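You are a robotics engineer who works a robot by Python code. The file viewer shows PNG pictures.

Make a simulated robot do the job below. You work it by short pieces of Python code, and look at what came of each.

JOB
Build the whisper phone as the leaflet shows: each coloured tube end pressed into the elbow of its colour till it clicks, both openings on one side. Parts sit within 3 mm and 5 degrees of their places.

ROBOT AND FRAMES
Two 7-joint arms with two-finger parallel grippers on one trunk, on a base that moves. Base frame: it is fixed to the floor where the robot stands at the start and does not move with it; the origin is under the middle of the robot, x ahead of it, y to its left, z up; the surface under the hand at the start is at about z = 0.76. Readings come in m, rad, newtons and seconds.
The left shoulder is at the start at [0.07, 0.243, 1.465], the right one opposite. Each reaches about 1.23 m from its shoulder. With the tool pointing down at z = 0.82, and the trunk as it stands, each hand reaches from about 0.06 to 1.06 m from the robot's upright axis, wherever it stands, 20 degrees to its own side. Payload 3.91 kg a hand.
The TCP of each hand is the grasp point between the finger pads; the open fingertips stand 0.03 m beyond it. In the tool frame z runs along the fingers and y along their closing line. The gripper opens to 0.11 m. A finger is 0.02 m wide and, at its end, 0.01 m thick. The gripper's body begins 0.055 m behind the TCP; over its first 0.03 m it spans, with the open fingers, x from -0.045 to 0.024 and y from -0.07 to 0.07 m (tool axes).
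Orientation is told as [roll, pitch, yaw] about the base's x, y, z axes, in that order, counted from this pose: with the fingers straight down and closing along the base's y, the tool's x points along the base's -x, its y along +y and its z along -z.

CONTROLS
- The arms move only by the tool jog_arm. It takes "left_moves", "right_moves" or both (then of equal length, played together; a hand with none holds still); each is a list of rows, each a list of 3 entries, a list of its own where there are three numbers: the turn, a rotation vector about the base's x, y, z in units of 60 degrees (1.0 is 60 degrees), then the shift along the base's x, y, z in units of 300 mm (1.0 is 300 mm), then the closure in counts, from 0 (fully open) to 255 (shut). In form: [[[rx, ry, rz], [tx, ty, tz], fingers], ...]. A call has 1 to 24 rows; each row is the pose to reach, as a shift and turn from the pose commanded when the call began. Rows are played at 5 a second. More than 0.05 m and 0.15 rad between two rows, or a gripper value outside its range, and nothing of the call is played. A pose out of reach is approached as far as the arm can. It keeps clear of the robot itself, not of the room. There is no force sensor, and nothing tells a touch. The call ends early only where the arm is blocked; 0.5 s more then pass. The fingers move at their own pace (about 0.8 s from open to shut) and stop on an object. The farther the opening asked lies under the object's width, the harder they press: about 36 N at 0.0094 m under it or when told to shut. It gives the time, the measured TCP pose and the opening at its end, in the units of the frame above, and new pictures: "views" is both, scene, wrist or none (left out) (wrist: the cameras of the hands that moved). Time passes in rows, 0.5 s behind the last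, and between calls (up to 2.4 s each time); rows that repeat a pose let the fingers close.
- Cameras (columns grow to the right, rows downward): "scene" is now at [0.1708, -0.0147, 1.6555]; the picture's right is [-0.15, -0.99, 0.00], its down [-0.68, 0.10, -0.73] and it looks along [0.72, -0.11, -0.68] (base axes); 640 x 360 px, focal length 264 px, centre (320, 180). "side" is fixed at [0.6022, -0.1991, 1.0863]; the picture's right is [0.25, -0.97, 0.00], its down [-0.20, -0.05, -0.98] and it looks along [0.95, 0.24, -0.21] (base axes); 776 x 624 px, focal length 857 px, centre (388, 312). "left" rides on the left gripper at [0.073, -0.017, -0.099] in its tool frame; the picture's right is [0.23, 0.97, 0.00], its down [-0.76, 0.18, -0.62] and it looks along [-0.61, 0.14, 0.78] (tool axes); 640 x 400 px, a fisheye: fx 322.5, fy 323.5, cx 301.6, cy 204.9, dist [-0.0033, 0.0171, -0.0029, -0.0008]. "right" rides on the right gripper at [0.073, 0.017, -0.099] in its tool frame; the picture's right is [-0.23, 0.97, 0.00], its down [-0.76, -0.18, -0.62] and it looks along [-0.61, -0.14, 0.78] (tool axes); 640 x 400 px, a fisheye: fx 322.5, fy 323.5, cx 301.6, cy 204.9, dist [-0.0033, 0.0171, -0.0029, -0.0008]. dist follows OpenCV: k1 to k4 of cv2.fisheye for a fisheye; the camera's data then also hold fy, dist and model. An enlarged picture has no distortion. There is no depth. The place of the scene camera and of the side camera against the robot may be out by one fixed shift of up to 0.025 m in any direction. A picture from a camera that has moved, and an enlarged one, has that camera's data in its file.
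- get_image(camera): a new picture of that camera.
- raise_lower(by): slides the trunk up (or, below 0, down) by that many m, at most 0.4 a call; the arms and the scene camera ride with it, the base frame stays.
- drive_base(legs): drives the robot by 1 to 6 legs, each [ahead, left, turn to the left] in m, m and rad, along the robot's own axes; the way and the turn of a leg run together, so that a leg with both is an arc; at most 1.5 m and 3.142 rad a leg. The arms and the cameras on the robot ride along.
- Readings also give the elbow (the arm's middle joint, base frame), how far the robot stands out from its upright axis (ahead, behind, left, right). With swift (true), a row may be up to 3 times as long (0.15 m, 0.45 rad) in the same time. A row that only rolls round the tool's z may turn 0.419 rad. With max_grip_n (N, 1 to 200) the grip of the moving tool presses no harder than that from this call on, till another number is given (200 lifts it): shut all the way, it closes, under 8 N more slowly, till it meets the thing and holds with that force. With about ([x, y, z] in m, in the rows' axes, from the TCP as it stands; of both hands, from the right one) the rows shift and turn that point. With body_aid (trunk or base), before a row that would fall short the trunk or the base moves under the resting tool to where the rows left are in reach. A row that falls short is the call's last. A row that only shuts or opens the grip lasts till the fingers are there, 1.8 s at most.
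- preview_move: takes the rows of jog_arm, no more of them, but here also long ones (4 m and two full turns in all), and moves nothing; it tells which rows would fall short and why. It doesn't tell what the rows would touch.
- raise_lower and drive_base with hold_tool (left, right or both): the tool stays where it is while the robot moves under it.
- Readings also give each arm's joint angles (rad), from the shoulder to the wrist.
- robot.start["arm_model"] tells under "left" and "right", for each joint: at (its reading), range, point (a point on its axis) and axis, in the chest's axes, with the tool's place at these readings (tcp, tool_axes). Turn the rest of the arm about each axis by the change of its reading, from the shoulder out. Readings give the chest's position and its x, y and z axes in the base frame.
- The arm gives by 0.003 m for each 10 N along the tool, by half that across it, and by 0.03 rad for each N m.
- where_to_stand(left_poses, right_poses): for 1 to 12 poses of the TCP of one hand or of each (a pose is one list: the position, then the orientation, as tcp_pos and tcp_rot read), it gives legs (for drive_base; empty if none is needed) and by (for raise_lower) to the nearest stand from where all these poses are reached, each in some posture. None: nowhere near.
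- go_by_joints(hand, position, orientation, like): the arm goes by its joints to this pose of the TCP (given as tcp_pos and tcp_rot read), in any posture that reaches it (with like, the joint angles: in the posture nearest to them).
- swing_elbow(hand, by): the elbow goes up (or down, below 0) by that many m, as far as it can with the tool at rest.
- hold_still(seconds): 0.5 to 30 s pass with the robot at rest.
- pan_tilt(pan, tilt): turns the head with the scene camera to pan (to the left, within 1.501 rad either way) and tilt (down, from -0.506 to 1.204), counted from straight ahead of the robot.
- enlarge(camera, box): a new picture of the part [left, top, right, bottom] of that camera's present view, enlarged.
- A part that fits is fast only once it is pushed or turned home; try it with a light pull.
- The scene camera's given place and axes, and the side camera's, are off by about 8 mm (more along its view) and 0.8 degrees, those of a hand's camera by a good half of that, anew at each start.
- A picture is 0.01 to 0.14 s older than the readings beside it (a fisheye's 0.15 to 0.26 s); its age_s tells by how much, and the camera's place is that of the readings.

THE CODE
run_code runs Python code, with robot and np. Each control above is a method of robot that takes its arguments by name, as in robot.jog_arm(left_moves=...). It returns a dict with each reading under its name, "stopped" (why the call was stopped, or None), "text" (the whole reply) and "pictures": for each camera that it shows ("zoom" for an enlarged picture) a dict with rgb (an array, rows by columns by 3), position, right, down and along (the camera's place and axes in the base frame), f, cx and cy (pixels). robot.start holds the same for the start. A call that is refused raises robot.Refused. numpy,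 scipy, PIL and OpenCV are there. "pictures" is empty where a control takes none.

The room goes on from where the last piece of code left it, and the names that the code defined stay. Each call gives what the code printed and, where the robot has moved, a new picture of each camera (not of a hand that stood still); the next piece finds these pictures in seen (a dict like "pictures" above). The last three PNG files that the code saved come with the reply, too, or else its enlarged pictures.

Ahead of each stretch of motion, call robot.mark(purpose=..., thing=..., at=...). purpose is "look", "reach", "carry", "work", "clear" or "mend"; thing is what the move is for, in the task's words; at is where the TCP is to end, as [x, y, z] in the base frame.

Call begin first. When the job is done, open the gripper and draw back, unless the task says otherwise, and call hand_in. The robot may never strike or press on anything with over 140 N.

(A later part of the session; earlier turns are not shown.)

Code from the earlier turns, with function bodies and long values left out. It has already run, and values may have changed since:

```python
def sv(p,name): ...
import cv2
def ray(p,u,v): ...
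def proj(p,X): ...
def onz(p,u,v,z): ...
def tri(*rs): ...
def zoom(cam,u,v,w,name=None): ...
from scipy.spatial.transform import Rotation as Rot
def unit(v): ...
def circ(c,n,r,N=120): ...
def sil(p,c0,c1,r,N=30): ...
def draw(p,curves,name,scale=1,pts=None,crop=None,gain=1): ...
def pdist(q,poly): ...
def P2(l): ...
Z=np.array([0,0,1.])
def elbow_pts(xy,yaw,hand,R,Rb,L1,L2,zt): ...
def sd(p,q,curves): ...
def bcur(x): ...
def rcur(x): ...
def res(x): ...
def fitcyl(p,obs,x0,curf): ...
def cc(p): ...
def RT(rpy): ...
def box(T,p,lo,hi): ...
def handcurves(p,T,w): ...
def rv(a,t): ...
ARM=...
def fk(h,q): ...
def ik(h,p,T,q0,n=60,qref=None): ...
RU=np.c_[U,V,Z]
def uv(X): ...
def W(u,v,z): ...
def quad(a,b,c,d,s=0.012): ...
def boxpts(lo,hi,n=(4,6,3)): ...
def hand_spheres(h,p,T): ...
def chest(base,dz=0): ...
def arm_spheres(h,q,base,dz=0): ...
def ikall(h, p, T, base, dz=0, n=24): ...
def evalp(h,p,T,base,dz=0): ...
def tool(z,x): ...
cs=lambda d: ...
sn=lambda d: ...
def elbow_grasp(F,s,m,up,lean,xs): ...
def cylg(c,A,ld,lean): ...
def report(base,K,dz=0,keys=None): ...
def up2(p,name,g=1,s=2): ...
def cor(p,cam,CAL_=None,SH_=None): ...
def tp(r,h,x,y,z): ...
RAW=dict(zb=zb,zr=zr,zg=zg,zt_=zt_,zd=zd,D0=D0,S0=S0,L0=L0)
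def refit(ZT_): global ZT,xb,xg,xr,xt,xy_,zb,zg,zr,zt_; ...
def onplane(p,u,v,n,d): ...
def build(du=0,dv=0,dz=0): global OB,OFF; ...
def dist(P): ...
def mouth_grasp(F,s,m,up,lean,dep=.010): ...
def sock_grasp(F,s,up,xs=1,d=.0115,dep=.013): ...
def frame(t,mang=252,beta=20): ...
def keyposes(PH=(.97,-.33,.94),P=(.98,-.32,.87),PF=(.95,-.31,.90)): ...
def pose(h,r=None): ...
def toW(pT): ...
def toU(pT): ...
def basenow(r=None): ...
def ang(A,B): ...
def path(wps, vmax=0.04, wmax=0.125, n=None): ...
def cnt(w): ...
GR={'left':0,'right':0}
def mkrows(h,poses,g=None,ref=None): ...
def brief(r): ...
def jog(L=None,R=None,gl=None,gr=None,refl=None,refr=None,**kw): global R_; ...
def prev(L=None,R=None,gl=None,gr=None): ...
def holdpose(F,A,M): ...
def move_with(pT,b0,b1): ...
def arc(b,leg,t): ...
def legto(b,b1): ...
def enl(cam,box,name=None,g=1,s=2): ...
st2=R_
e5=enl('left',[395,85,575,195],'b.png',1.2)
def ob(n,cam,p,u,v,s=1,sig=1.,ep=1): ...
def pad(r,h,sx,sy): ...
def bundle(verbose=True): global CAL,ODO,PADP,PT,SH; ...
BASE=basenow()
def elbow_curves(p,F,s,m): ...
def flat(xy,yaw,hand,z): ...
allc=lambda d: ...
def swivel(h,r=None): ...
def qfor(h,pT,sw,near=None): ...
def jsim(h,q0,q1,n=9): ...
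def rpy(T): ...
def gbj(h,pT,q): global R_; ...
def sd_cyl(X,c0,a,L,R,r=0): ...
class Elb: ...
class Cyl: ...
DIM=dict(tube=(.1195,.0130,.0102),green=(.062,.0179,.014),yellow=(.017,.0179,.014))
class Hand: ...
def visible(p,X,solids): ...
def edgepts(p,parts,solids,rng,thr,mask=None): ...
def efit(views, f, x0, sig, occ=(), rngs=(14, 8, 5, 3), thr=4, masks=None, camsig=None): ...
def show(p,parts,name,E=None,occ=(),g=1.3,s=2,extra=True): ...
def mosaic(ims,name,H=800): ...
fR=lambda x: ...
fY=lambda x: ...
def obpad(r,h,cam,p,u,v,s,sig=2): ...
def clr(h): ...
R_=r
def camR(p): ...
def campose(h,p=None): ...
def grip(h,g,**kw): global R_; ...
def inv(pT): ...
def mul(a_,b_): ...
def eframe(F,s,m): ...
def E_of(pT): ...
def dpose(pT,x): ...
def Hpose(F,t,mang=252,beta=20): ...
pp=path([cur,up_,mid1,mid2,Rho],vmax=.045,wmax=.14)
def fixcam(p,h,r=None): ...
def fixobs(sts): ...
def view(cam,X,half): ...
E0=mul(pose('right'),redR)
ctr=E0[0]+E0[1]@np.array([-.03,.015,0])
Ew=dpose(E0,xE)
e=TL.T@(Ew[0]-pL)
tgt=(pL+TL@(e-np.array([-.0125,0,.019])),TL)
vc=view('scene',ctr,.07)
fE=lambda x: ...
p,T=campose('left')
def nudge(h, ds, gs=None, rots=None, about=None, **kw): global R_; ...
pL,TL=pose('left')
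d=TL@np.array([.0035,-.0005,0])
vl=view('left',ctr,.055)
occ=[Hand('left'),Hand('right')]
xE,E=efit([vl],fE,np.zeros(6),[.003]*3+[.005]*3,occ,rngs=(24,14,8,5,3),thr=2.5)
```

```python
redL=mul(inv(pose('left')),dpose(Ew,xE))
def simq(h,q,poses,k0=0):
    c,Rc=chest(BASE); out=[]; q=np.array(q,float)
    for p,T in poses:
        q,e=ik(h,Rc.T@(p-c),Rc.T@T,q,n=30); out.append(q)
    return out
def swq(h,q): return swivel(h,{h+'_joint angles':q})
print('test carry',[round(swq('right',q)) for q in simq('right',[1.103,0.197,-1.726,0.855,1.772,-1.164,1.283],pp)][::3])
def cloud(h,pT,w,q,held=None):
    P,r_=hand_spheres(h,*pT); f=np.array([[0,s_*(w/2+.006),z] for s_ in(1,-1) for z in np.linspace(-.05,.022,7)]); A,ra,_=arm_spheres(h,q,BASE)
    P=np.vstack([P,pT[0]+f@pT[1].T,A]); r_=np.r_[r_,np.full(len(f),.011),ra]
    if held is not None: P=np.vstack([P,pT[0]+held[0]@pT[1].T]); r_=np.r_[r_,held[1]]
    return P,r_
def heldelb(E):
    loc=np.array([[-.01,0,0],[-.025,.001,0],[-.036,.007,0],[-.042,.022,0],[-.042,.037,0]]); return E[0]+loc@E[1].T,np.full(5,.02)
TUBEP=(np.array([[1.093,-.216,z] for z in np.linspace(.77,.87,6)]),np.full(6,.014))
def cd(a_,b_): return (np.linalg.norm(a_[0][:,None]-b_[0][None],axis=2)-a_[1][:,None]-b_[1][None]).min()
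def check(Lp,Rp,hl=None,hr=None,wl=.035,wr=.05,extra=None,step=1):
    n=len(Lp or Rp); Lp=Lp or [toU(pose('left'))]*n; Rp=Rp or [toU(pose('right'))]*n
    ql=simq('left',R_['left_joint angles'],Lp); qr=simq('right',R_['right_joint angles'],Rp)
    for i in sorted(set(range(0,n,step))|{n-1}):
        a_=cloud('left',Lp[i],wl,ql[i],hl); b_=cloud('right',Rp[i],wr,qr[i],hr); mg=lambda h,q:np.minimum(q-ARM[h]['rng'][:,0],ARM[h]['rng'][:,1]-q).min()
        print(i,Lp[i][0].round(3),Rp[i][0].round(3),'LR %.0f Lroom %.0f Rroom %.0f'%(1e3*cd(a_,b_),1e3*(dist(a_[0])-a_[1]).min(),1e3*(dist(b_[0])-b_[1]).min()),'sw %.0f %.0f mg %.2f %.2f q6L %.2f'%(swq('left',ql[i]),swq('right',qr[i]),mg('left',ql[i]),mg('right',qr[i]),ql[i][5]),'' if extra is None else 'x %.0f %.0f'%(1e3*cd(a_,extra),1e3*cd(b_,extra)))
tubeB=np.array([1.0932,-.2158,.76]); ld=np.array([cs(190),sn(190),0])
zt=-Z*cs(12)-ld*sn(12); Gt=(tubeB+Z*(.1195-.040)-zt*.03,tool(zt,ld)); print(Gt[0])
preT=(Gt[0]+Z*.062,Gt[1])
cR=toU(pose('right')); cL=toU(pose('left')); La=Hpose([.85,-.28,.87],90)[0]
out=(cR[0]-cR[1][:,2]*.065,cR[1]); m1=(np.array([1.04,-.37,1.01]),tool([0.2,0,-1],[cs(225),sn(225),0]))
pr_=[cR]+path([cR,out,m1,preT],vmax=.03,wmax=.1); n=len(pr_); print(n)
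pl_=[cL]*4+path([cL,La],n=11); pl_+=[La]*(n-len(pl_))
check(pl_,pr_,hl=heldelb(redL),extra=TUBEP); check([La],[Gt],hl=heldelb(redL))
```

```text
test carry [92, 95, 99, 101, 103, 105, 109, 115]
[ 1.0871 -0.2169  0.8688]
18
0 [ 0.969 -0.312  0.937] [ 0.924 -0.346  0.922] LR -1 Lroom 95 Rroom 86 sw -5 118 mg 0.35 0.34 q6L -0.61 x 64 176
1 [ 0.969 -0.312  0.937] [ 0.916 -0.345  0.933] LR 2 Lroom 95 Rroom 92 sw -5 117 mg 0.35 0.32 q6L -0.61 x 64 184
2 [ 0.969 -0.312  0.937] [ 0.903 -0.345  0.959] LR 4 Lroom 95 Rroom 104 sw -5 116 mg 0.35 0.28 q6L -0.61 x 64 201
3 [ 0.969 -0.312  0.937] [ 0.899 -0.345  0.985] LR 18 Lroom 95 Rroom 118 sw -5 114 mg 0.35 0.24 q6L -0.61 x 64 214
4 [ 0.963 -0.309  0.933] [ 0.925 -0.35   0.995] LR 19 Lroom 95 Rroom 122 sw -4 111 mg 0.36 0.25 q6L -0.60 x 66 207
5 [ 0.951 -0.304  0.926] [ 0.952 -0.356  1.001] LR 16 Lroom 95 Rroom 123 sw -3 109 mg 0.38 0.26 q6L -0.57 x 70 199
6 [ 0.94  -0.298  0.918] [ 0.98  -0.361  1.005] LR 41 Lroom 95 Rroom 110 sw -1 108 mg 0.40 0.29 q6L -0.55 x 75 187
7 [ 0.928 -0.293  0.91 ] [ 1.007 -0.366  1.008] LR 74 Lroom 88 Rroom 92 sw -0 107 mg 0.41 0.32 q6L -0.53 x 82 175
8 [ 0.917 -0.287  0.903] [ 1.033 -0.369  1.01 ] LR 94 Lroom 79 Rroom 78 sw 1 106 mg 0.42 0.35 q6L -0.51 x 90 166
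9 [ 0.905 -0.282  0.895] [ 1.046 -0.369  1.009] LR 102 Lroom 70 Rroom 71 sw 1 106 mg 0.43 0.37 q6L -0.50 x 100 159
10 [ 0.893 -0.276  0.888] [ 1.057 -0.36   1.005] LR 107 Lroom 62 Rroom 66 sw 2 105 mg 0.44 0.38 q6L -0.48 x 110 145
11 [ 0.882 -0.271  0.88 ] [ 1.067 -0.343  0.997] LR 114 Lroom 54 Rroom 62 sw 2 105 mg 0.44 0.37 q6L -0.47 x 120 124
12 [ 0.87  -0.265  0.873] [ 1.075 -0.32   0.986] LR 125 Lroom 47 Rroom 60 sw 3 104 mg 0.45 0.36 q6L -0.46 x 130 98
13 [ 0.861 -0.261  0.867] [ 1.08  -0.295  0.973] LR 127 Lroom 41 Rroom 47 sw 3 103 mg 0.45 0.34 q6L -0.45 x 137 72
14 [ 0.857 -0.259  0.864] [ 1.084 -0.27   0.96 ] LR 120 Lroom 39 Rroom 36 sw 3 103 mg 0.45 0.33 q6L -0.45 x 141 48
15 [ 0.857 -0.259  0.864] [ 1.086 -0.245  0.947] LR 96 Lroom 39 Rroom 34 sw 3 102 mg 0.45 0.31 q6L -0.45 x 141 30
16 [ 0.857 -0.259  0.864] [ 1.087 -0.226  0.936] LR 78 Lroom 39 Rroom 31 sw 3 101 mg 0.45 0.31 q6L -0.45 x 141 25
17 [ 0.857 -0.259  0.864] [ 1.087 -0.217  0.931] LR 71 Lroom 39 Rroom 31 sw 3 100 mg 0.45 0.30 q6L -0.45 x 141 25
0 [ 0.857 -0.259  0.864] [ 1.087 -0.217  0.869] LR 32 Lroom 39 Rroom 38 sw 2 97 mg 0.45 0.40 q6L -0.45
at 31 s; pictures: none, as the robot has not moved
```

```python
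Gt=(tubeB+Z*(.1195-.021)-zt*.009,tool(zt,ld)); preT=(Gt[0]+Z*.062,Gt[1]); La=Hpose([.835,-.29,.875],90)[0]
out=(cR[0]-cR[1][:,2]*.07+cR[1][:,0]*.01,cR[1]); m1=(np.array([1.03,-.385,1.015]),tool([0.2,0,-1],[cs(225),sn(225),0]))
pr_=[cR]+path([cR,out,m1,preT],vmax=.03,wmax=.1); n=len(pr_); pl_=[cL]*4+path([cL,La],n=11); pl_+=[La]*(n-len(pl_))
check(pl_,pr_,hl=heldelb(redL),extra=TUBEP,step=2); check([La],[Gt],hl=heldelb(redL))
robot.mark(purpose="reach",thing="tube",at=toW(Gt)[0].tolist())
r=jog(L=[toW(x) for x in pl_],R=[toW(x) for x in pr_],gr=[cnt(.052)]*(n-4)+[cnt(.048)]*4); clr('right'); clr('left')
```

```text
0 [ 0.969 -0.312  0.937] [ 0.924 -0.346  0.922] LR -1 Lroom 95 Rroom 86 sw -5 118 mg 0.35 0.34 q6L -0.61 x 64 176
2 [ 0.969 -0.312  0.937] [ 0.899 -0.349  0.958] LR 10 Lroom 95 Rroom 100 sw -5 116 mg 0.35 0.29 q6L -0.61 x 64 206
4 [ 0.962 -0.31   0.933] [ 0.915 -0.363  0.998] LR 30 Lroom 95 Rroom 112 sw -4 111 mg 0.36 0.26 q6L -0.60 x 67 222
6 [ 0.936 -0.301  0.919] [ 0.972 -0.376  1.009] LR 49 Lroom 94 Rroom 113 sw -2 108 mg 0.39 0.30 q6L -0.55 x 79 203
8 [ 0.91  -0.292  0.905] [ 1.026 -0.385  1.015] LR 104 Lroom 81 Rroom 81 sw -0 106 mg 0.41 0.37 q6L -0.51 x 97 182
10 [ 0.883 -0.283  0.891] [ 1.055 -0.37   1.008] LR 114 Lroom 65 Rroom 67 sw 1 105 mg 0.42 0.39 q6L -0.49 x 119 155
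12 [ 0.857 -0.274  0.877] [ 1.077 -0.324  0.986] LR 136 Lroom 51 Rroom 59 sw 2 104 mg 0.42 0.37 q6L -0.47 x 141 99
14 [ 0.842 -0.269  0.869] [ 1.088 -0.272  0.959] LR 120 Lroom 43 Rroom 34 sw 2 103 mg 0.42 0.34 q6L -0.46 x 153 47
16 [ 0.842 -0.269  0.869] [ 1.091 -0.225  0.934] LR 81 Lroom 43 Rroom 28 sw 2 101 mg 0.42 0.31 q6L -0.46 x 153 23
17 [ 0.842 -0.269  0.869] [ 1.091 -0.216  0.929] LR 76 Lroom 43 Rroom 27 sw 2 100 mg 0.42 0.31 q6L -0.46 x 153 24
0 [ 0.842 -0.269  0.869] [ 1.091 -0.216  0.867] LR 47 Lroom 43 Rroom 34 sw 1 97 mg 0.42 0.41 q6L -0.46 
left err mm [-0.3288  0.3474 -0.9824] deg [ 0.1   0.17 -0.07]
right err mm [ 0.3601 -0.5003 -1.7033] deg [-0.04 -0.1   0.14]
t 36.6 stopped None
left uvz [ 0.8416 -0.2684  0.8683] rot [-0.01, -1.221, -1.629] w 0.0344 q [0.003, 0.03, -1.185, 1.693, -0.272, -0.459, 0.304] elb [1.1124 0.3586 0.9257]
right uvz [ 1.0917 -0.2166  0.9276] rot [-0.001, -0.211, 0.425] w 0.0479 q [1.175, 0.935, -1.946, 2.215, 0.812, -1.014, 0.492] elb [ 0.6605 -0.4581  1.3198]
right clear arm 0.063 hand 0.027 swivel 99 chest z 1.466
left clear arm 0.128 hand 0.049 swivel 2 chest z 1.466
at 37 s; pictures: scene, right, left, side
```

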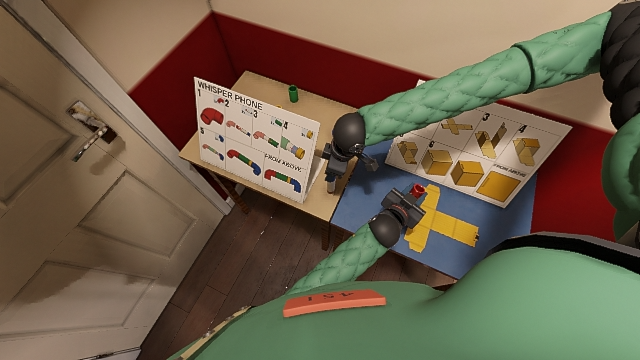

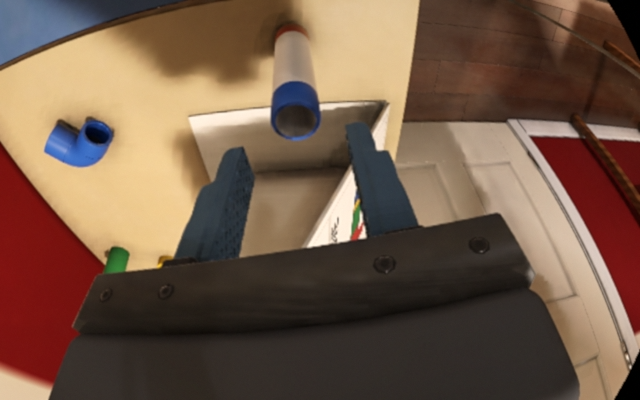

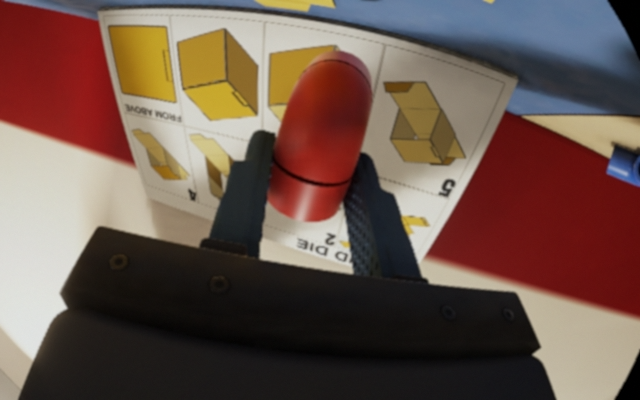

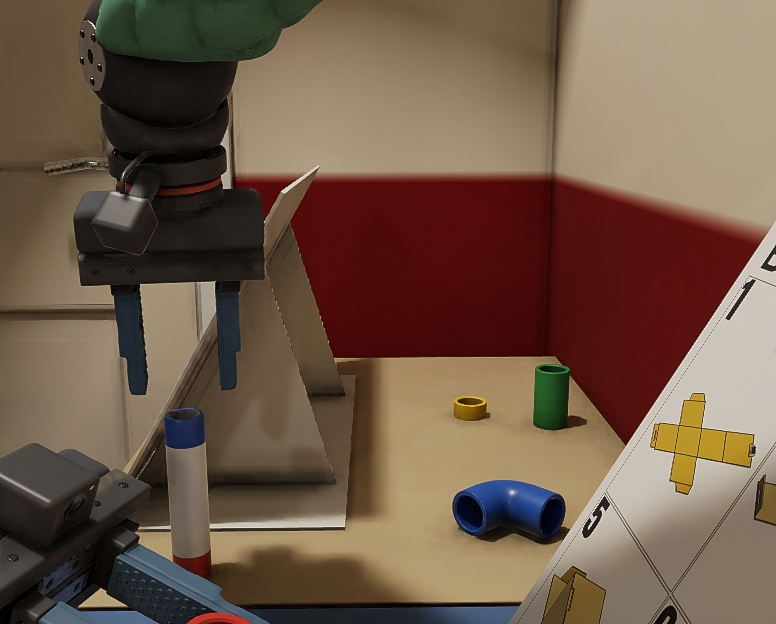

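```python
tB=RU@tubeB; vr=view('right',tB+Z*.09,.055); vs=view('side',tB+Z*.12,.07); occ=[Hand('left'),Hand('right')]
fT=lambda x:[Cyl(x,Z,'tube')]
xT,E=efit([vr],fT,tB,[.003,.003,.0003],occ,rngs=(24,14,8,5,3),thr=2.5); print(uv(xT))
xT2,E2=efit([vs],fT,tB,[.001,.003,.001],occ,thr=2.5); print(uv(xT2))
mosaic([show(vr,fT(xT)+occ,None,E[0]),show(vs,fT(xT2)+occ,None,E2[0])],'a.png')
```

```text
fit [1.11   0.0585 0.7632] n [299] med 0.17
[ 1.0904 -0.2156  0.7632]
fit [1.1054 0.0553 0.7628] n [209] med 0.42
[ 1.0852 -0.2176  0.7628]
at 37 s; pictures: a.png
```

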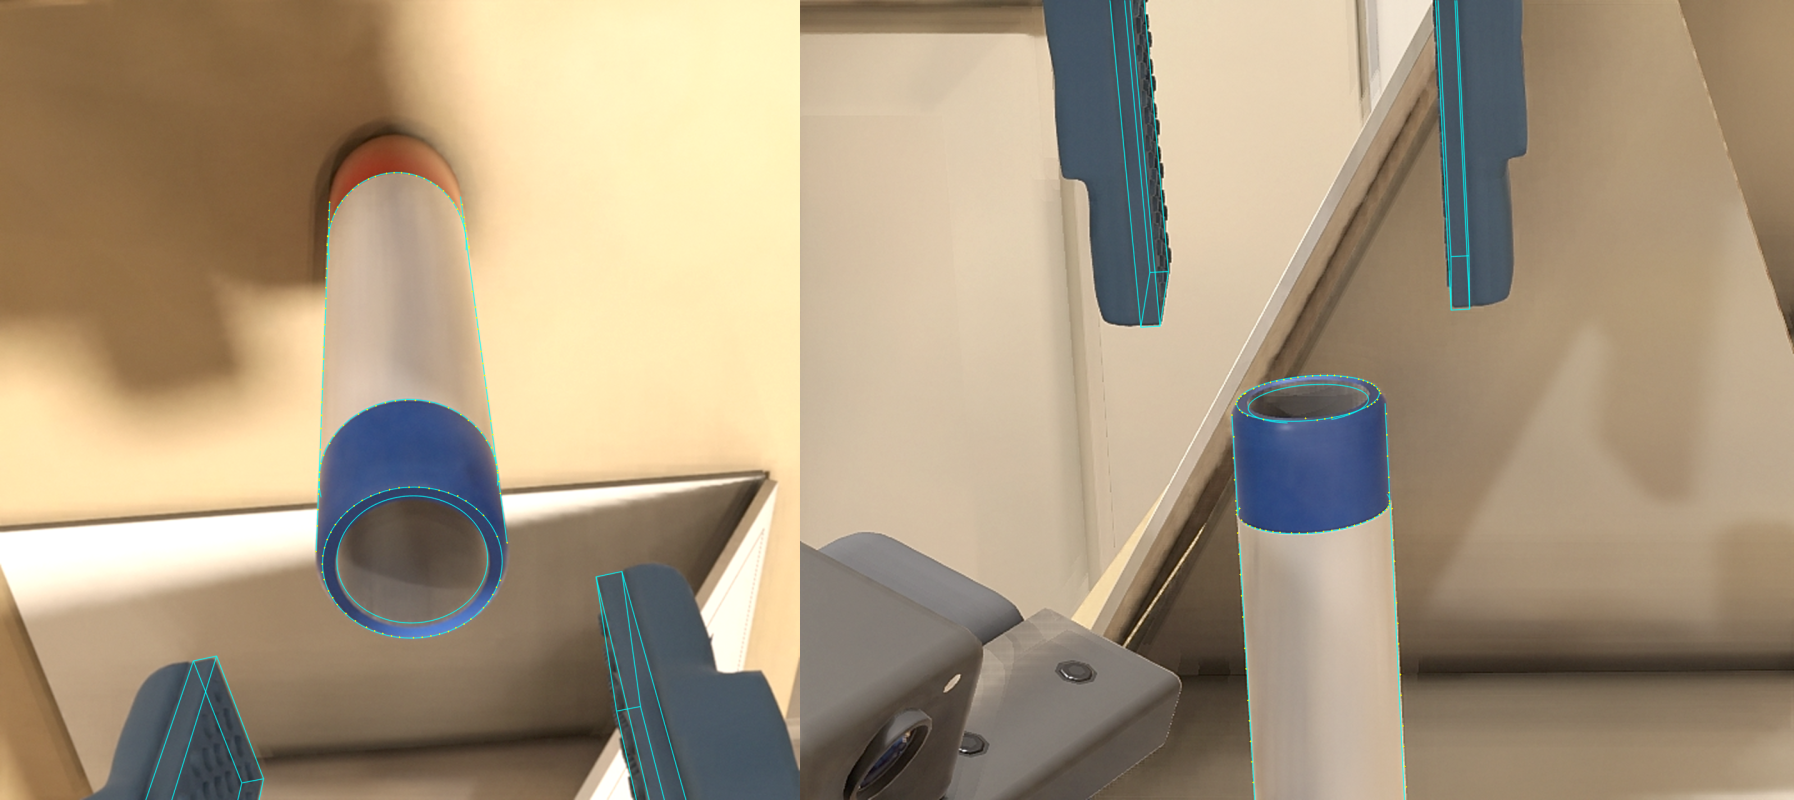

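```python
class Cyl:
    def __init__(s,B,a,kind,dim=None):
        s.B,s.a,s.k=np.array(B),np.array(a),kind; s.L,s.R,s.r,*s.x=dim if dim is not None else DIM[kind]
    def sdf(s,X): return sd_cyl(X,s.B,s.a,s.L,s.R,s.r+.0005)
    def curves(s,p):
        T=s.B+s.a*s.L
        if s.k=='tube': return sil(p,s.B+s.a*.002,T-s.a*.002,s.R,60)+[circ(s.B,s.a,s.R-s.x[1]),circ(T,s.a,s.R-s.x[1]),circ(s.B+s.a*s.x[0],s.a,s.R),circ(T-s.a*s.x[0],s.a,s.R)]
        return sil(p,s.B,T,s.R,40 if s.k=='green' else 16)+[circ(s.B+s.a*.0003,s.a,s.R-.0002),circ(T-s.a*.0003,s.a,s.R-.0002)]
    def extra(s,p): return [circ(s.B+s.a*(s.L-.001),s.a,s.r)]
DIM['tube']=(.1195,.0130,.0102,.02,.0009)
fT2=lambda x:[Cyl(x[:3],Z,'tube',(x[3],x[4],.0102,x[5],x[6]))]
ztc=cor(RAW['zt_'],'side'); e5c=cor(fixcam(e5,'left',st2),'left')
for vv in([vr,vs],[vr,ztc],[ztc,e5c]):
    xT,E=efit(vv,fT2,[*tB,.1195,.0131,.02,.0009],[.003,.003,.001,.002,.001,.001,.0005],occ[1:],thr=2.5); print(uv(xT[:3]),xT[3:]*1000)
```

```text
fit [1.1122 0.059  0.7581 0.1215 0.0134 0.02   0.001 ] n [298, 209] med 0.2
[ 1.0927 -0.2157  0.7581] [121.5205  13.36    20.0381   0.9934]
fit [1.1122 0.0589 0.7593 0.1203 0.0134 0.02   0.001 ] n [271, 323] med 0.36
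[ 1.0927 -0.2157  0.7593] [120.3244  13.3793  20.0186   1.011 ]
fit [1.1132 0.0593 0.7585 0.1209 0.0132 0.0202 0.001 ] n [295, 141] med 0.38
[ 1.0938 -0.2156  0.7585] [120.8802  13.2393  20.2304   0.9836]
at 37 s; pictures: none, as the robot has not moved
```

```python
DIM['tube']=(.1205,.01335,.0104,.02,.001)
tubeB=np.array([1.0927,-.2157,.7595]); Gt=(tubeB+Z*(.1205-.021)-zt*.009,tool(zt,ld))
pp=path([pose('right'),toW(Gt)],vmax=.02); 
r=jog(R=pp+[pp[-1]],gr=[cnt(.044)]*len(pp)+[255]); clr('right')
tubeR=mul(inv(Gt),(tubeB,np.eye(3)))
```

```text
right err mm [2.0993 0.2208 0.4967] deg [ 0.21  0.12 -0.03]
t 38.8 stopped None
left uvz [ 0.8417 -0.2685  0.8683] rot [-0.01, -1.221, -1.629] w 0.0344 q [0.005, 0.03, -1.187, 1.698, -0.269, -0.466, 0.304] elb [1.1139 0.3576 0.9244]
right uvz [ 1.093  -0.2158  0.8683] rot [0.004, -0.208, 0.421] w 0.0259 q [1.112, 0.895, -1.972, 2.128, 0.752, -0.951, 0.501] elb [ 0.6738 -0.4475  1.2902]
right clear arm 0.07 hand 0.033 swivel 100 chest z 1.4634
at 39 s; pictures: scene, right, side
```

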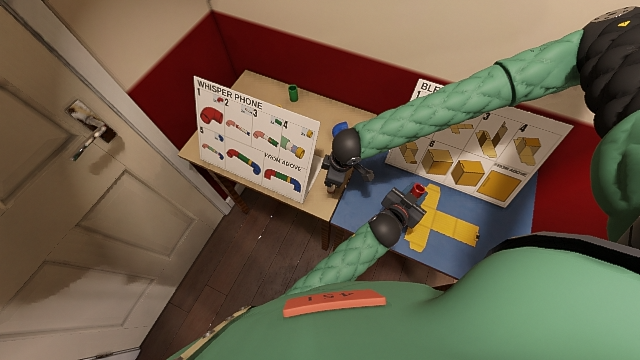

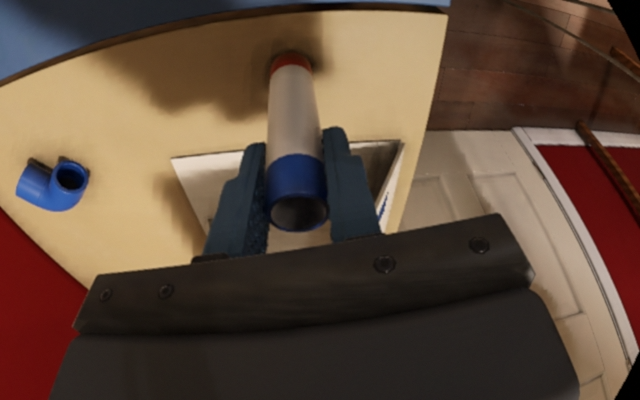

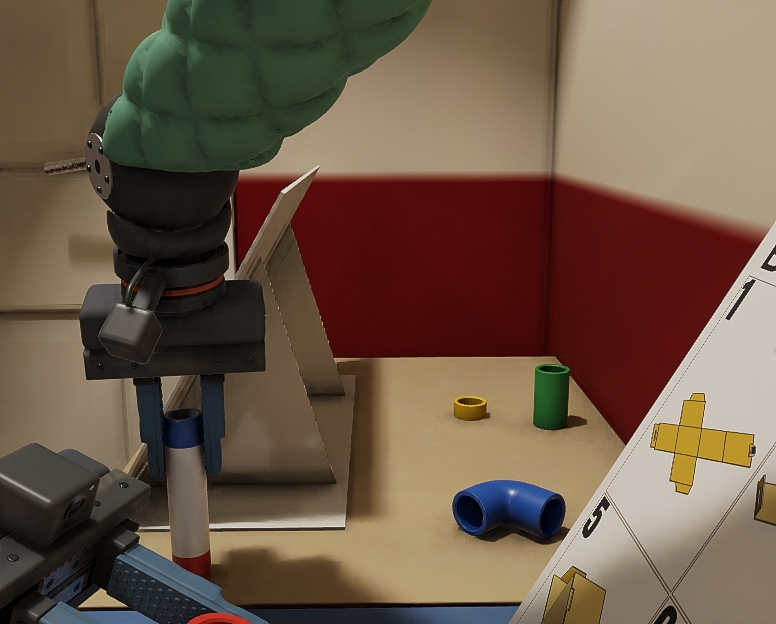

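```python
def C_of(pT,kind): return Cyl(pT[0],pT[1][:,2],kind)
T0=mul(pose('right'),tubeR); vr=view('right',T0[0]+Z*.08,.06); vs=view('side',T0[0]+Z*.07,.08); occ=[Hand('left'),Hand('right')]
fT=lambda x:[C_of(dpose(T0,x),'tube')]
xT,E=efit([vr],fT,np.zeros(6),[.002]*3+[.02,.02,1e-4],occ,thr=2.5); tubeR=mul(inv(pose('right')),dpose(T0,xT)); print(tubeR[0],tubeR[1][:,2])
E0=mul(pose('left'),redL); vl=view('left',E0[0]+E0[1]@np.array([-.025,.01,0]),.05)
fE=lambda x:[E_of(dpose(E0,x))]; xE,E2=efit([vl],fE,np.zeros(6),[.002]*3+[.01]*3,occ,thr=2.5); print(mul(inv(pose('left')),dpose(E0,xE)))
mosaic([show(vr,fT(xT)+occ,None,E[0]),show(vl,fE(xE)+occ,None,E2[0])],'a.png',700)
redL=mul(inv(pose('left')),dpose(E0,xE))
def align(pT,part,B,a):
    # hand pose that puts the held cylinder's base at B with axis a, by the smallest turn
    cur=mul(pT,part); ax=np.cross(cur[1][:,2],a); Rr=Rot.from_rotvec(ax/max(np.linalg.norm(ax),1e-12)*np.arccos(np.clip(cur[1][:,2]@a,-1,1))).as_matrix()
    return mul((np.array(B),Rr@cur[1]),inv(part))
P=np.array([.94,-.32,.885]); Lh=Hpose(P,90)[0]; Eh=mul(Lh,redL); A=Eh[1][:,0]; print(Eh[0],A)
cR=toU(pose('right')); cL=toU(pose('left')); so=align(cR,tubeR,Eh[0]+A*.012,A)
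v1=(cR[0]+np.array([-.008,-.008,.05]),cR[1]); v2=align(cR,tubeR,[1.01,-.305,.915],unit(A+.5*Z))
pr_=path([cR,v1,v2,so],vmax=.028); n=len(pr_); pl_=[cL]*2+path([cL,Lh],n=n-4)+[Lh]*2
ht=(np.array([tubeR[0]+tubeR[1][:,2]*z for z in np.linspace(.01,.11,8)]),np.full(8,.014))
check(pl_,pr_,hl=heldelb(redL),hr=ht,wr=.026)
```

```text
fit [-0.0013 -0.0014  0.0003 -0.0093  0.0026  0.    ] n [265] med 0.13
[ 0.0224 -0.0007  0.1057] [-0.214   0.0074 -0.9768]
fit [ 0.0004 -0.0024  0.0003  0.0336  0.0017 -0.0058] n [167] med 0.42
(array([-0.0142,  0.0005,  0.02  ]), array([[-0.999 ,  0.0443,  0.0068],
       [ 0.0147,  0.1816,  0.9833],
       [ 0.0423,  0.9824, -0.182 ]]))
[ 0.9401 -0.3215  0.8857] [-0.1039 -0.3673  0.9243]
0 [ 0.842 -0.268  0.868] [ 1.092 -0.217  0.882] LR 51 Lroom 42 Rroom 10 sw 2 101 mg 0.42 0.38 q6L -0.46 
1 [ 0.842 -0.268  0.868] [ 1.087 -0.221  0.908] LR 61 Lroom 42 Rroom 35 sw 2 101 mg 0.42 0.34 q6L -0.46 
2 [ 0.849 -0.27   0.869] [ 1.08  -0.23   0.932] LR 70 Lroom 43 Rroom 41 sw 4 101 mg 0.43 0.31 q6L -0.46 
3 [ 0.862 -0.274  0.87 ] [ 1.071 -0.243  0.954] LR 81 Lroom 44 Rroom 51 sw 6 102 mg 0.44 0.29 q6L -0.46 
4 [ 0.876 -0.278  0.872] [ 1.061 -0.26   0.973] LR 95 Lroom 46 Rroom 64 sw 8 103 mg 0.46 0.29 q6L -0.47 
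5 [ 0.89  -0.282  0.873] [ 1.049 -0.277  0.989] LR 79 Lroom 48 Rroom 73 sw 10 104 mg 0.47 0.29 q6L -0.47 
6 [ 0.904 -0.286  0.875] [ 1.036 -0.296  1.004] LR 58 Lroom 49 Rroom 81 sw 12 104 mg 0.48 0.30 q6L -0.47 
7 [ 0.917 -0.29   0.876] [ 1.02  -0.315  1.015] LR 36 Lroom 50 Rroom 91 sw 14 105 mg 0.50 0.32 q6L -0.46 
8 [ 0.931 -0.294  0.878] [ 1.001 -0.333  1.019] LR 22 Lroom 52 Rroom 103 sw 16 105 mg 0.51 0.35 q6L -0.46 
9 [ 0.942 -0.297  0.879] [ 0.978 -0.346  1.016] LR 25 Lroom 53 Rroom 115 sw 17 107 mg 0.52 0.38 q6L -0.46 
10 [ 0.947 -0.299  0.879] [ 0.954 -0.356  1.009] LR 13 Lroom 54 Rroom 104 sw 18 108 mg 0.52 0.41 q6L -0.46 
11 [ 0.947 -0.299  0.879] [ 0.935 -0.363  1.001] LR 1 Lroom 54 Rroom 93 sw 18 109 mg 0.52 0.43 q6L -0.46 
12 [ 0.947 -0.299  0.879] [ 0.927 -0.366  0.997] LR -2 Lroom 54 Rroom 88 sw 18 110 mg 0.52 0.44 q6L -0.46
at 39 s; pictures: a.png
```

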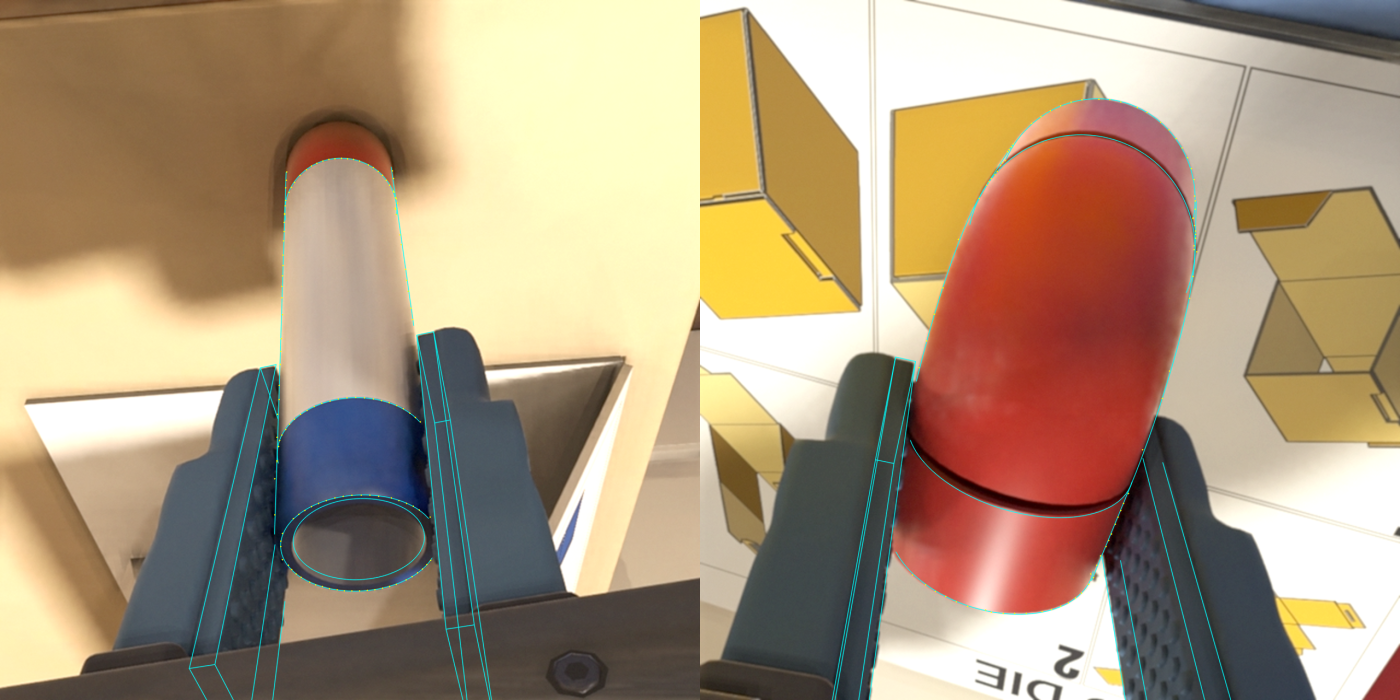

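```python
v2=align(cR,tubeR,[1.02,-.30,.915],unit(A+.6*Z)); v3=align(cR,tubeR,Eh[0]+A*.032+np.array([.012,0,0]),A)
pr_=path([cR,v1,v2,v3,so],vmax=.028); n=len(pr_); pl_=[cL]*2+path([cL,Lh],n=n-5)+[Lh]*3
print([(Eh[1].T@(mul(x,tubeR)[0]-Eh[0])).round(3).tolist() for x in pr_[-6:]])
robot.mark(purpose="carry",thing="tube (red end to the red elbow)",at=toW(so)[0].tolist())
r=jog(L=[toW(x) for x in pl_],R=[toW(x) for x in pr_]); clr('right'); clr('left')
```

```text
[[0.012, -0.038, 0.075], [0.019, -0.026, 0.058], [0.026, -0.014, 0.04], [0.031, -0.003, 0.019], [0.02, -0.0, 0.004], [0.012, 0.0, 0.0]]
left err mm [ 1.2517 -0.1288  0.0176] deg [ 0.11  0.21 -0.18]
right err mm [-4.6162 -1.4521 -1.9207] deg [-0.22 -0.12  0.13]
t 42.1 stopped None
left uvz [ 0.9481 -0.2989  0.8793] rot [-0.012, -1.221, -1.629] w 0.0344 q [0.168, 0.136, -1.173, 1.735, -0.08, -0.466, 0.309] elb [1.2147 0.3325 0.934 ]
right uvz [ 0.9223 -0.3672  0.9946] rot [0.381, -0.369, 0.313] w 0.0259 q [1.293, 1.422, -1.92, 2.103, 1.756, -0.829, -0.525] elb [ 0.4359 -0.3784  1.419 ]
right clear arm 0.109 hand 0.086 swivel 109 chest z 1.4629
left clear arm 0.136 hand 0.059 swivel 17 chest z 1.4629
at 42 s; pictures: scene, right, left, side
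```

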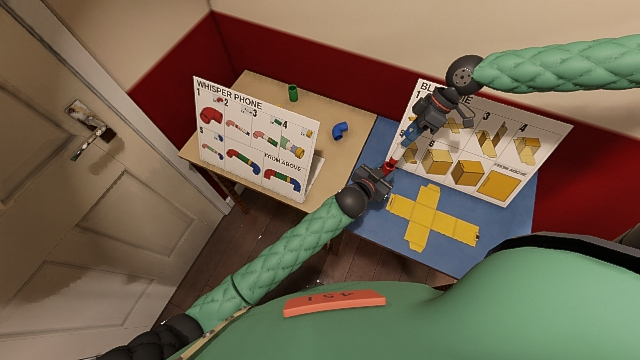

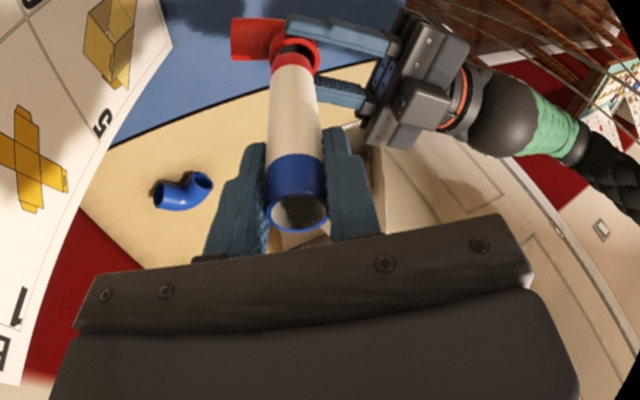

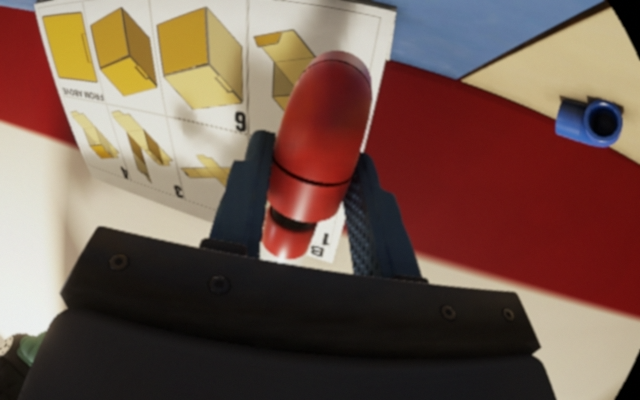

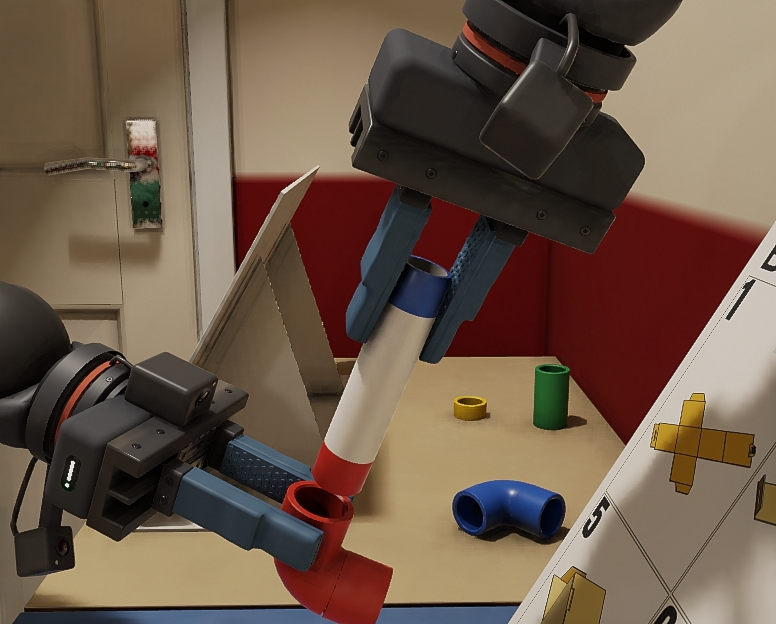

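```python
def shiftcam(p,d,ctr):
    q=dict(p); Rr=Rot.from_rotvec(d[3:6]).as_matrix(); q['position']=ctr+Rr@(p['position']-ctr)+d[:3]
    for k in('right','down','along'): q[k]=Rr@p[k]
    return q
def mfit(views,f,x0,sig,ctr,occ=(),rngs=(20,12,7,4,3),thr=2.5,masks=None,cs_=(.0015,.004),xin=None):
    nx=len(x0); nv=len(views); X0=np.r_[x0,np.zeros(6*nv)]; SG=np.r_[sig,np.tile([cs_[0]]*3+[cs_[1]]*3,nv)]; x=X0.copy() if xin is None else xin.copy(); masks=masks or [None]*nv
    for p in views:
        if '_f' not in p: p['_f']=cv2.GaussianBlur(255*(p['rgb'].astype(np.float32)/255)**.7,(0,0),.9)
    VV=lambda x:[shiftcam(p,x[nx+6*i:nx+6*i+6],ctr) for i,p in enumerate(views)]
    for rng in rngs:
        parts=f(x[:nx]); E=[edgepts(p,parts,list(parts)+list(occ),rng,thr,m_) for p,m_ in zip(VV(x),masks)]
        def data(x,only=None):
            parts=f(x[:nx]); r=[]
            for i,(p,e) in enumerate(zip(VV(x),E)):
                if only is not None and i!=only: r.append(None); continue
                q=proj(p,np.vstack([c for part in parts for c in part.curves(p)]))[e[:,0].astype(int)]; r.append(((q-e[:,1:3])*e[:,3:5]).sum(1))
            return r
        off=np.r_[0,np.cumsum([len(e) for e in E])]
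        for it in range(3):
            r0=data(x); r=np.concatenate(r0); J=np.zeros((len(r),len(x))); h=2e-5
            for j in range(len(x)):
                if SG[j]<2e-6: continue
                xx=x.copy(); xx[j]+=h
                if j<nx: J[:,j]=(np.concatenate(data(xx))-r)/h
                else: i=(j-nx)//6; J[off[i]:off[i+1],j]=(data(xx,i)[i]-r0[i])/h
            dx=np.zeros(len(x)); sc=max(.8,rng/4)
            for _ in range(8):
                w=1/(1+((r+J@dx)/sc)**2)/(sc*3)**2; Hs=J.T@(J*w[:,None])+np.diag(1/SG**2); dx=-np.linalg.solve(Hs,J.T@(w*r)+(x-X0)/SG**2)
            x=x+dx
            if np.abs(J@dx).max()<.2: break
    rr=data(x); print('n',[len(e) for e in E],'med px',[round(float(np.median(np.abs(a_))),2) for a_ in rr]); print('cams',(x[nx:].reshape(-1,6)*1000).round(1).tolist())
    return x[:nx],VV(x),E,np.linalg.inv(Hs)[:nx,:nx],x
def rel(Ea,Tb):
    d=Ea[1].T@(Tb[0]-Ea[0]); a_=Ea[1].T@Tb[1][:,2]; print('offset (axial,m,n) mm',(d*1000).round(2),'tilt deg (m,n)',np.degrees(a_[1:]).round(2))
E0=mul(pose('left'),redL); T0=mul(pose('right'),tubeR); rel(E0,T0); ctr=E0[0]; A=E0[1][:,0]
views=[view('side',ctr+A*.025,.085),view('left',ctr-A*.01+E0[1][:,1]*.01,.055),view('right',ctr+A*.05,.06),view('scene',ctr+A*.03,.07)]; occ=[Hand('left'),Hand('right')]
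def f2_(x): return [E_of(dpose(E0,x[:6])),C_of(dpose(T0,x[6:12]),'tube')]
x,VV,E,cov,xa=mfit(views,f2_,np.zeros(12),([.003]*3+[.02]*3)*2,ctr,occ); rel(dpose(E0,x[:6]),dpose(T0,x[6:]))
mosaic([show(VV[i],f2_(x),None,E[i],occ) for i in(0,1)],'a.png',850); mosaic([show(VV[i],f2_(x),None,E[i],occ) for i in(2,3)],'b.png',700)
```

```text
offset (axial,m,n) mm [11.31  2.95 -5.53] tilt deg (m,n) [-0.26 -0.23]
code6:11: RuntimeWarning: invalid value encountered in sqrt
  ca=r/d; sa=np.sqrt(1-ca*ca); t=np.linspace(0,1,N)[:,None]
n [399, 223, 340, 280] med px [0.23, 0.36, 0.35, 0.29]
cams [[-1.2, 0.6, -1.1, 2.4, 3.8, 1.1], [-1.1, -0.7, -0.9, -4.2, 3.0, -1.1], [2.9, 1.1, 1.3, 2.3, -6.7, -0.3], [-0.7, -1.7, 0.5, 0.8, 0.4, 0.3]]
offset (axial,m,n) mm [14.79  3.62 -1.7 ] tilt deg (m,n) [ 1.83 -0.82]
at 42 s; pictures: a.png, b.png
```

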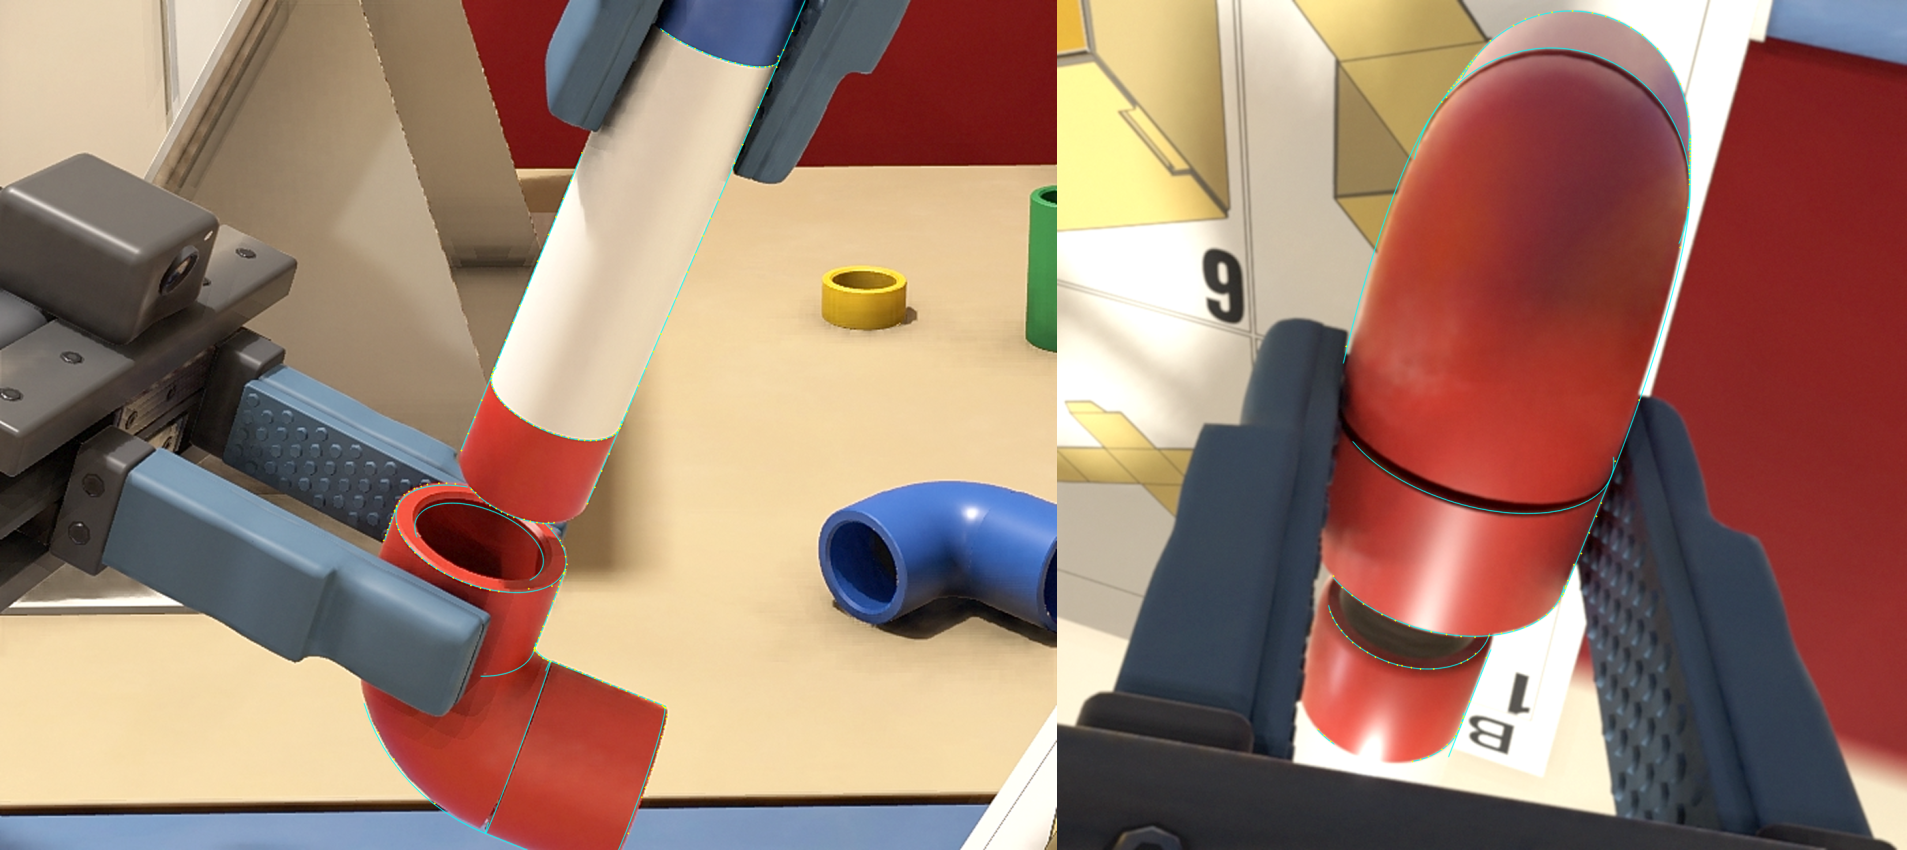

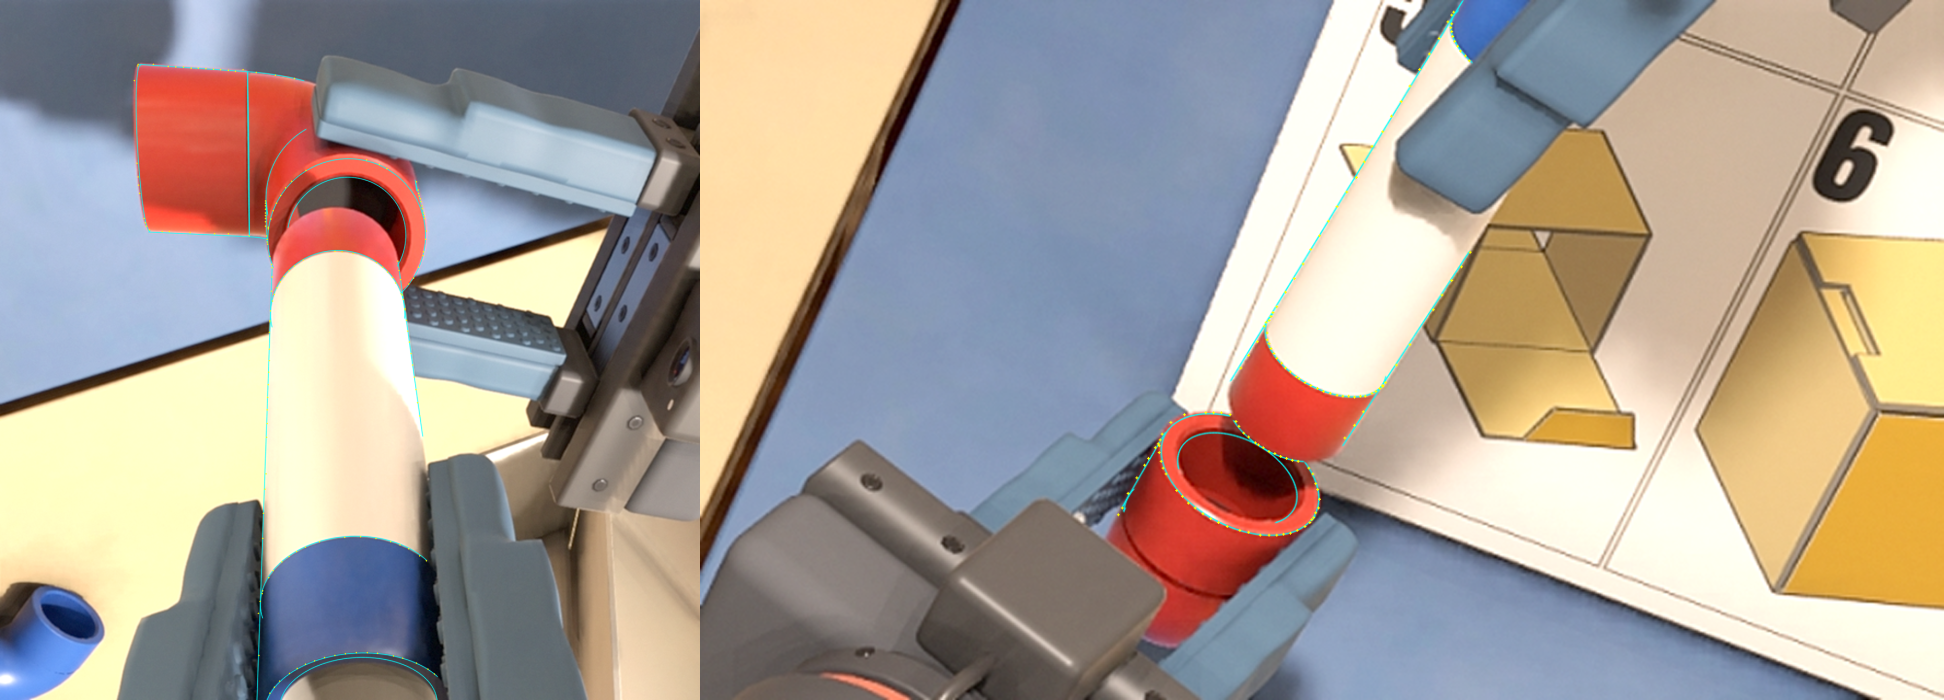

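```python
def sil(p,c0,c1,r,N=30):
    c0=np.array(c0);c1=np.array(c1);ax=unit(c1-c0); w=p['position']-c0; w=w-ax*(w@ax); d=np.linalg.norm(w); w=w/d; s=np.cross(ax,w)
    ca=min(r/d,.5 if r>=d else 1); sa=np.sqrt(1-ca*ca); t=np.linspace(0,1,N)[:,None]; r=r if r<d else r*.85
    return [c0+(c1-c0)*t+r*(ca*w+sg*sa*s) for sg in(1,-1)]
ED=np.array([.0179,.022,.020,.0255,.0178,.0137])
class Elb:
    def __init__(s,F,a,m,d=None): s.F,s.s,s.m=np.array(F),np.array(a),np.array(m); s.d=ED if d is None else d
    def pts(s):
        R,Rb,l1,l2,Rt,sr=s.d; S1=s.F-s.s*l1; C=S1+s.m*Rb; M1=C-s.s*Rb; return S1,C,M1,M1+s.m*l2
    def sdf(s,X):
        R,Rb,l1,l2,Rt,sr=s.d; S1,C,M1,Mo=s.pts(); d=X-C; x=d@-s.s; y=d@-s.m; z=d@np.cross(s.s,s.m)
        t=np.maximum(np.hypot(np.hypot(x,y)-Rb,z)-Rt+.0002,np.maximum(-x,-y))
        return np.minimum(t,np.minimum(sd_cyl(X,S1,s.s,l1,R,sr+.0005),sd_cyl(X,M1,s.m,l2,R,.0146)))
    def curves(s,p):
        R,Rb,l1,l2,Rt,sr=s.d; S1,C,M1,Mo=s.pts(); t=np.linspace(.08,np.pi/2-.08,24); cen=C+Rb*(np.outer(np.cos(t),-s.m)+np.outer(np.sin(t),-s.s)); tan=np.outer(np.sin(t),s.m)-np.outer(np.cos(t),s.s)
        w=p['position']-cen; w=w-tan*(w*tan).sum(1)[:,None]; d=np.linalg.norm(w,axis=1)[:,None]; w=w/d; e=np.cross(tan,w); ca=np.minimum(Rt/d,.99); sa=np.sqrt(1-ca*ca)
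        return sil(p,s.F-s.s*.001,S1+s.s*.001,R,24)+sil(p,M1+s.m*.001,Mo-s.m*.001,R,24)+[cen+Rt*(ca*w+sa*e),cen+Rt*(ca*w-sa*e),circ(s.F-s.s*.0003,s.s,R-.0002),circ(Mo-s.m*.0003,s.m,R-.0002)]
    def extra(s,p):
        R,Rb,l1,l2,Rt,sr=s.d; S1,C,M1,Mo=s.pts(); return [circ(S1,s.s,R),circ(M1,s.m,R),circ(s.F-s.s*.001,s.s,sr)]
def E_of(pT,d=None): return Elb(pT[0],pT[1][:,0],pT[1][:,1],d)
def f3_(x): return [E_of(dpose(E0,x[:6]),np.r_[x[12:17],ED[5]]),C_of(dpose(T0,x[6:12]),'tube')]
x3,VV,E,cov,xa3=mfit(views,f3_,np.r_[np.zeros(12),ED[:5]],([.003]*3+[.02]*3)*2+[.0005]*5,ctr,occ,rngs=(7,4,3,3),xin=np.r_[x,ED[:5],xa[12:]]); rel(dpose(E0,x3[:6]),dpose(T0,x3[6:12])); print(x3[12:]*1000)
Em,Tm=dpose(E0,x3[:6]),dpose(T0,x3[6:12]); print('elbow in left',mul(inv(pose('left')),Em))
mosaic([show(VV[i],f3_(x3),None,E[i],occ) for i in(0,1)],'a.png',850)
```

```text
n [424, 237, 339, 286] med px [0.16, 0.2, 0.32, 0.2]
cams [[-1.5, 0.2, -0.9, 0.5, 4.5, 1.3], [-0.9, 0.2, -1.3, -0.5, 1.3, -1.0], [2.8, 0.7, 1.5, 0.6, -6.0, -0.7], [-0.5, -1.7, 0.6, 0.5, 0.6, 0.4]]
offset (axial,m,n) mm [14.89  3.5  -1.87] tilt deg (m,n) [ 1.48 -0.7 ]
[18.0935 22.4279 19.7212 25.9063 17.7275]
elbow in left (array([-0.0122, -0.001 ,  0.019 ]), array([[-0.9998,  0.0159,  0.0075],
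       [ 0.0103,  0.1877,  0.9822],
       [ 0.0142,  0.9821, -0.1879]]))
at 42 s; pictures: a.png
```

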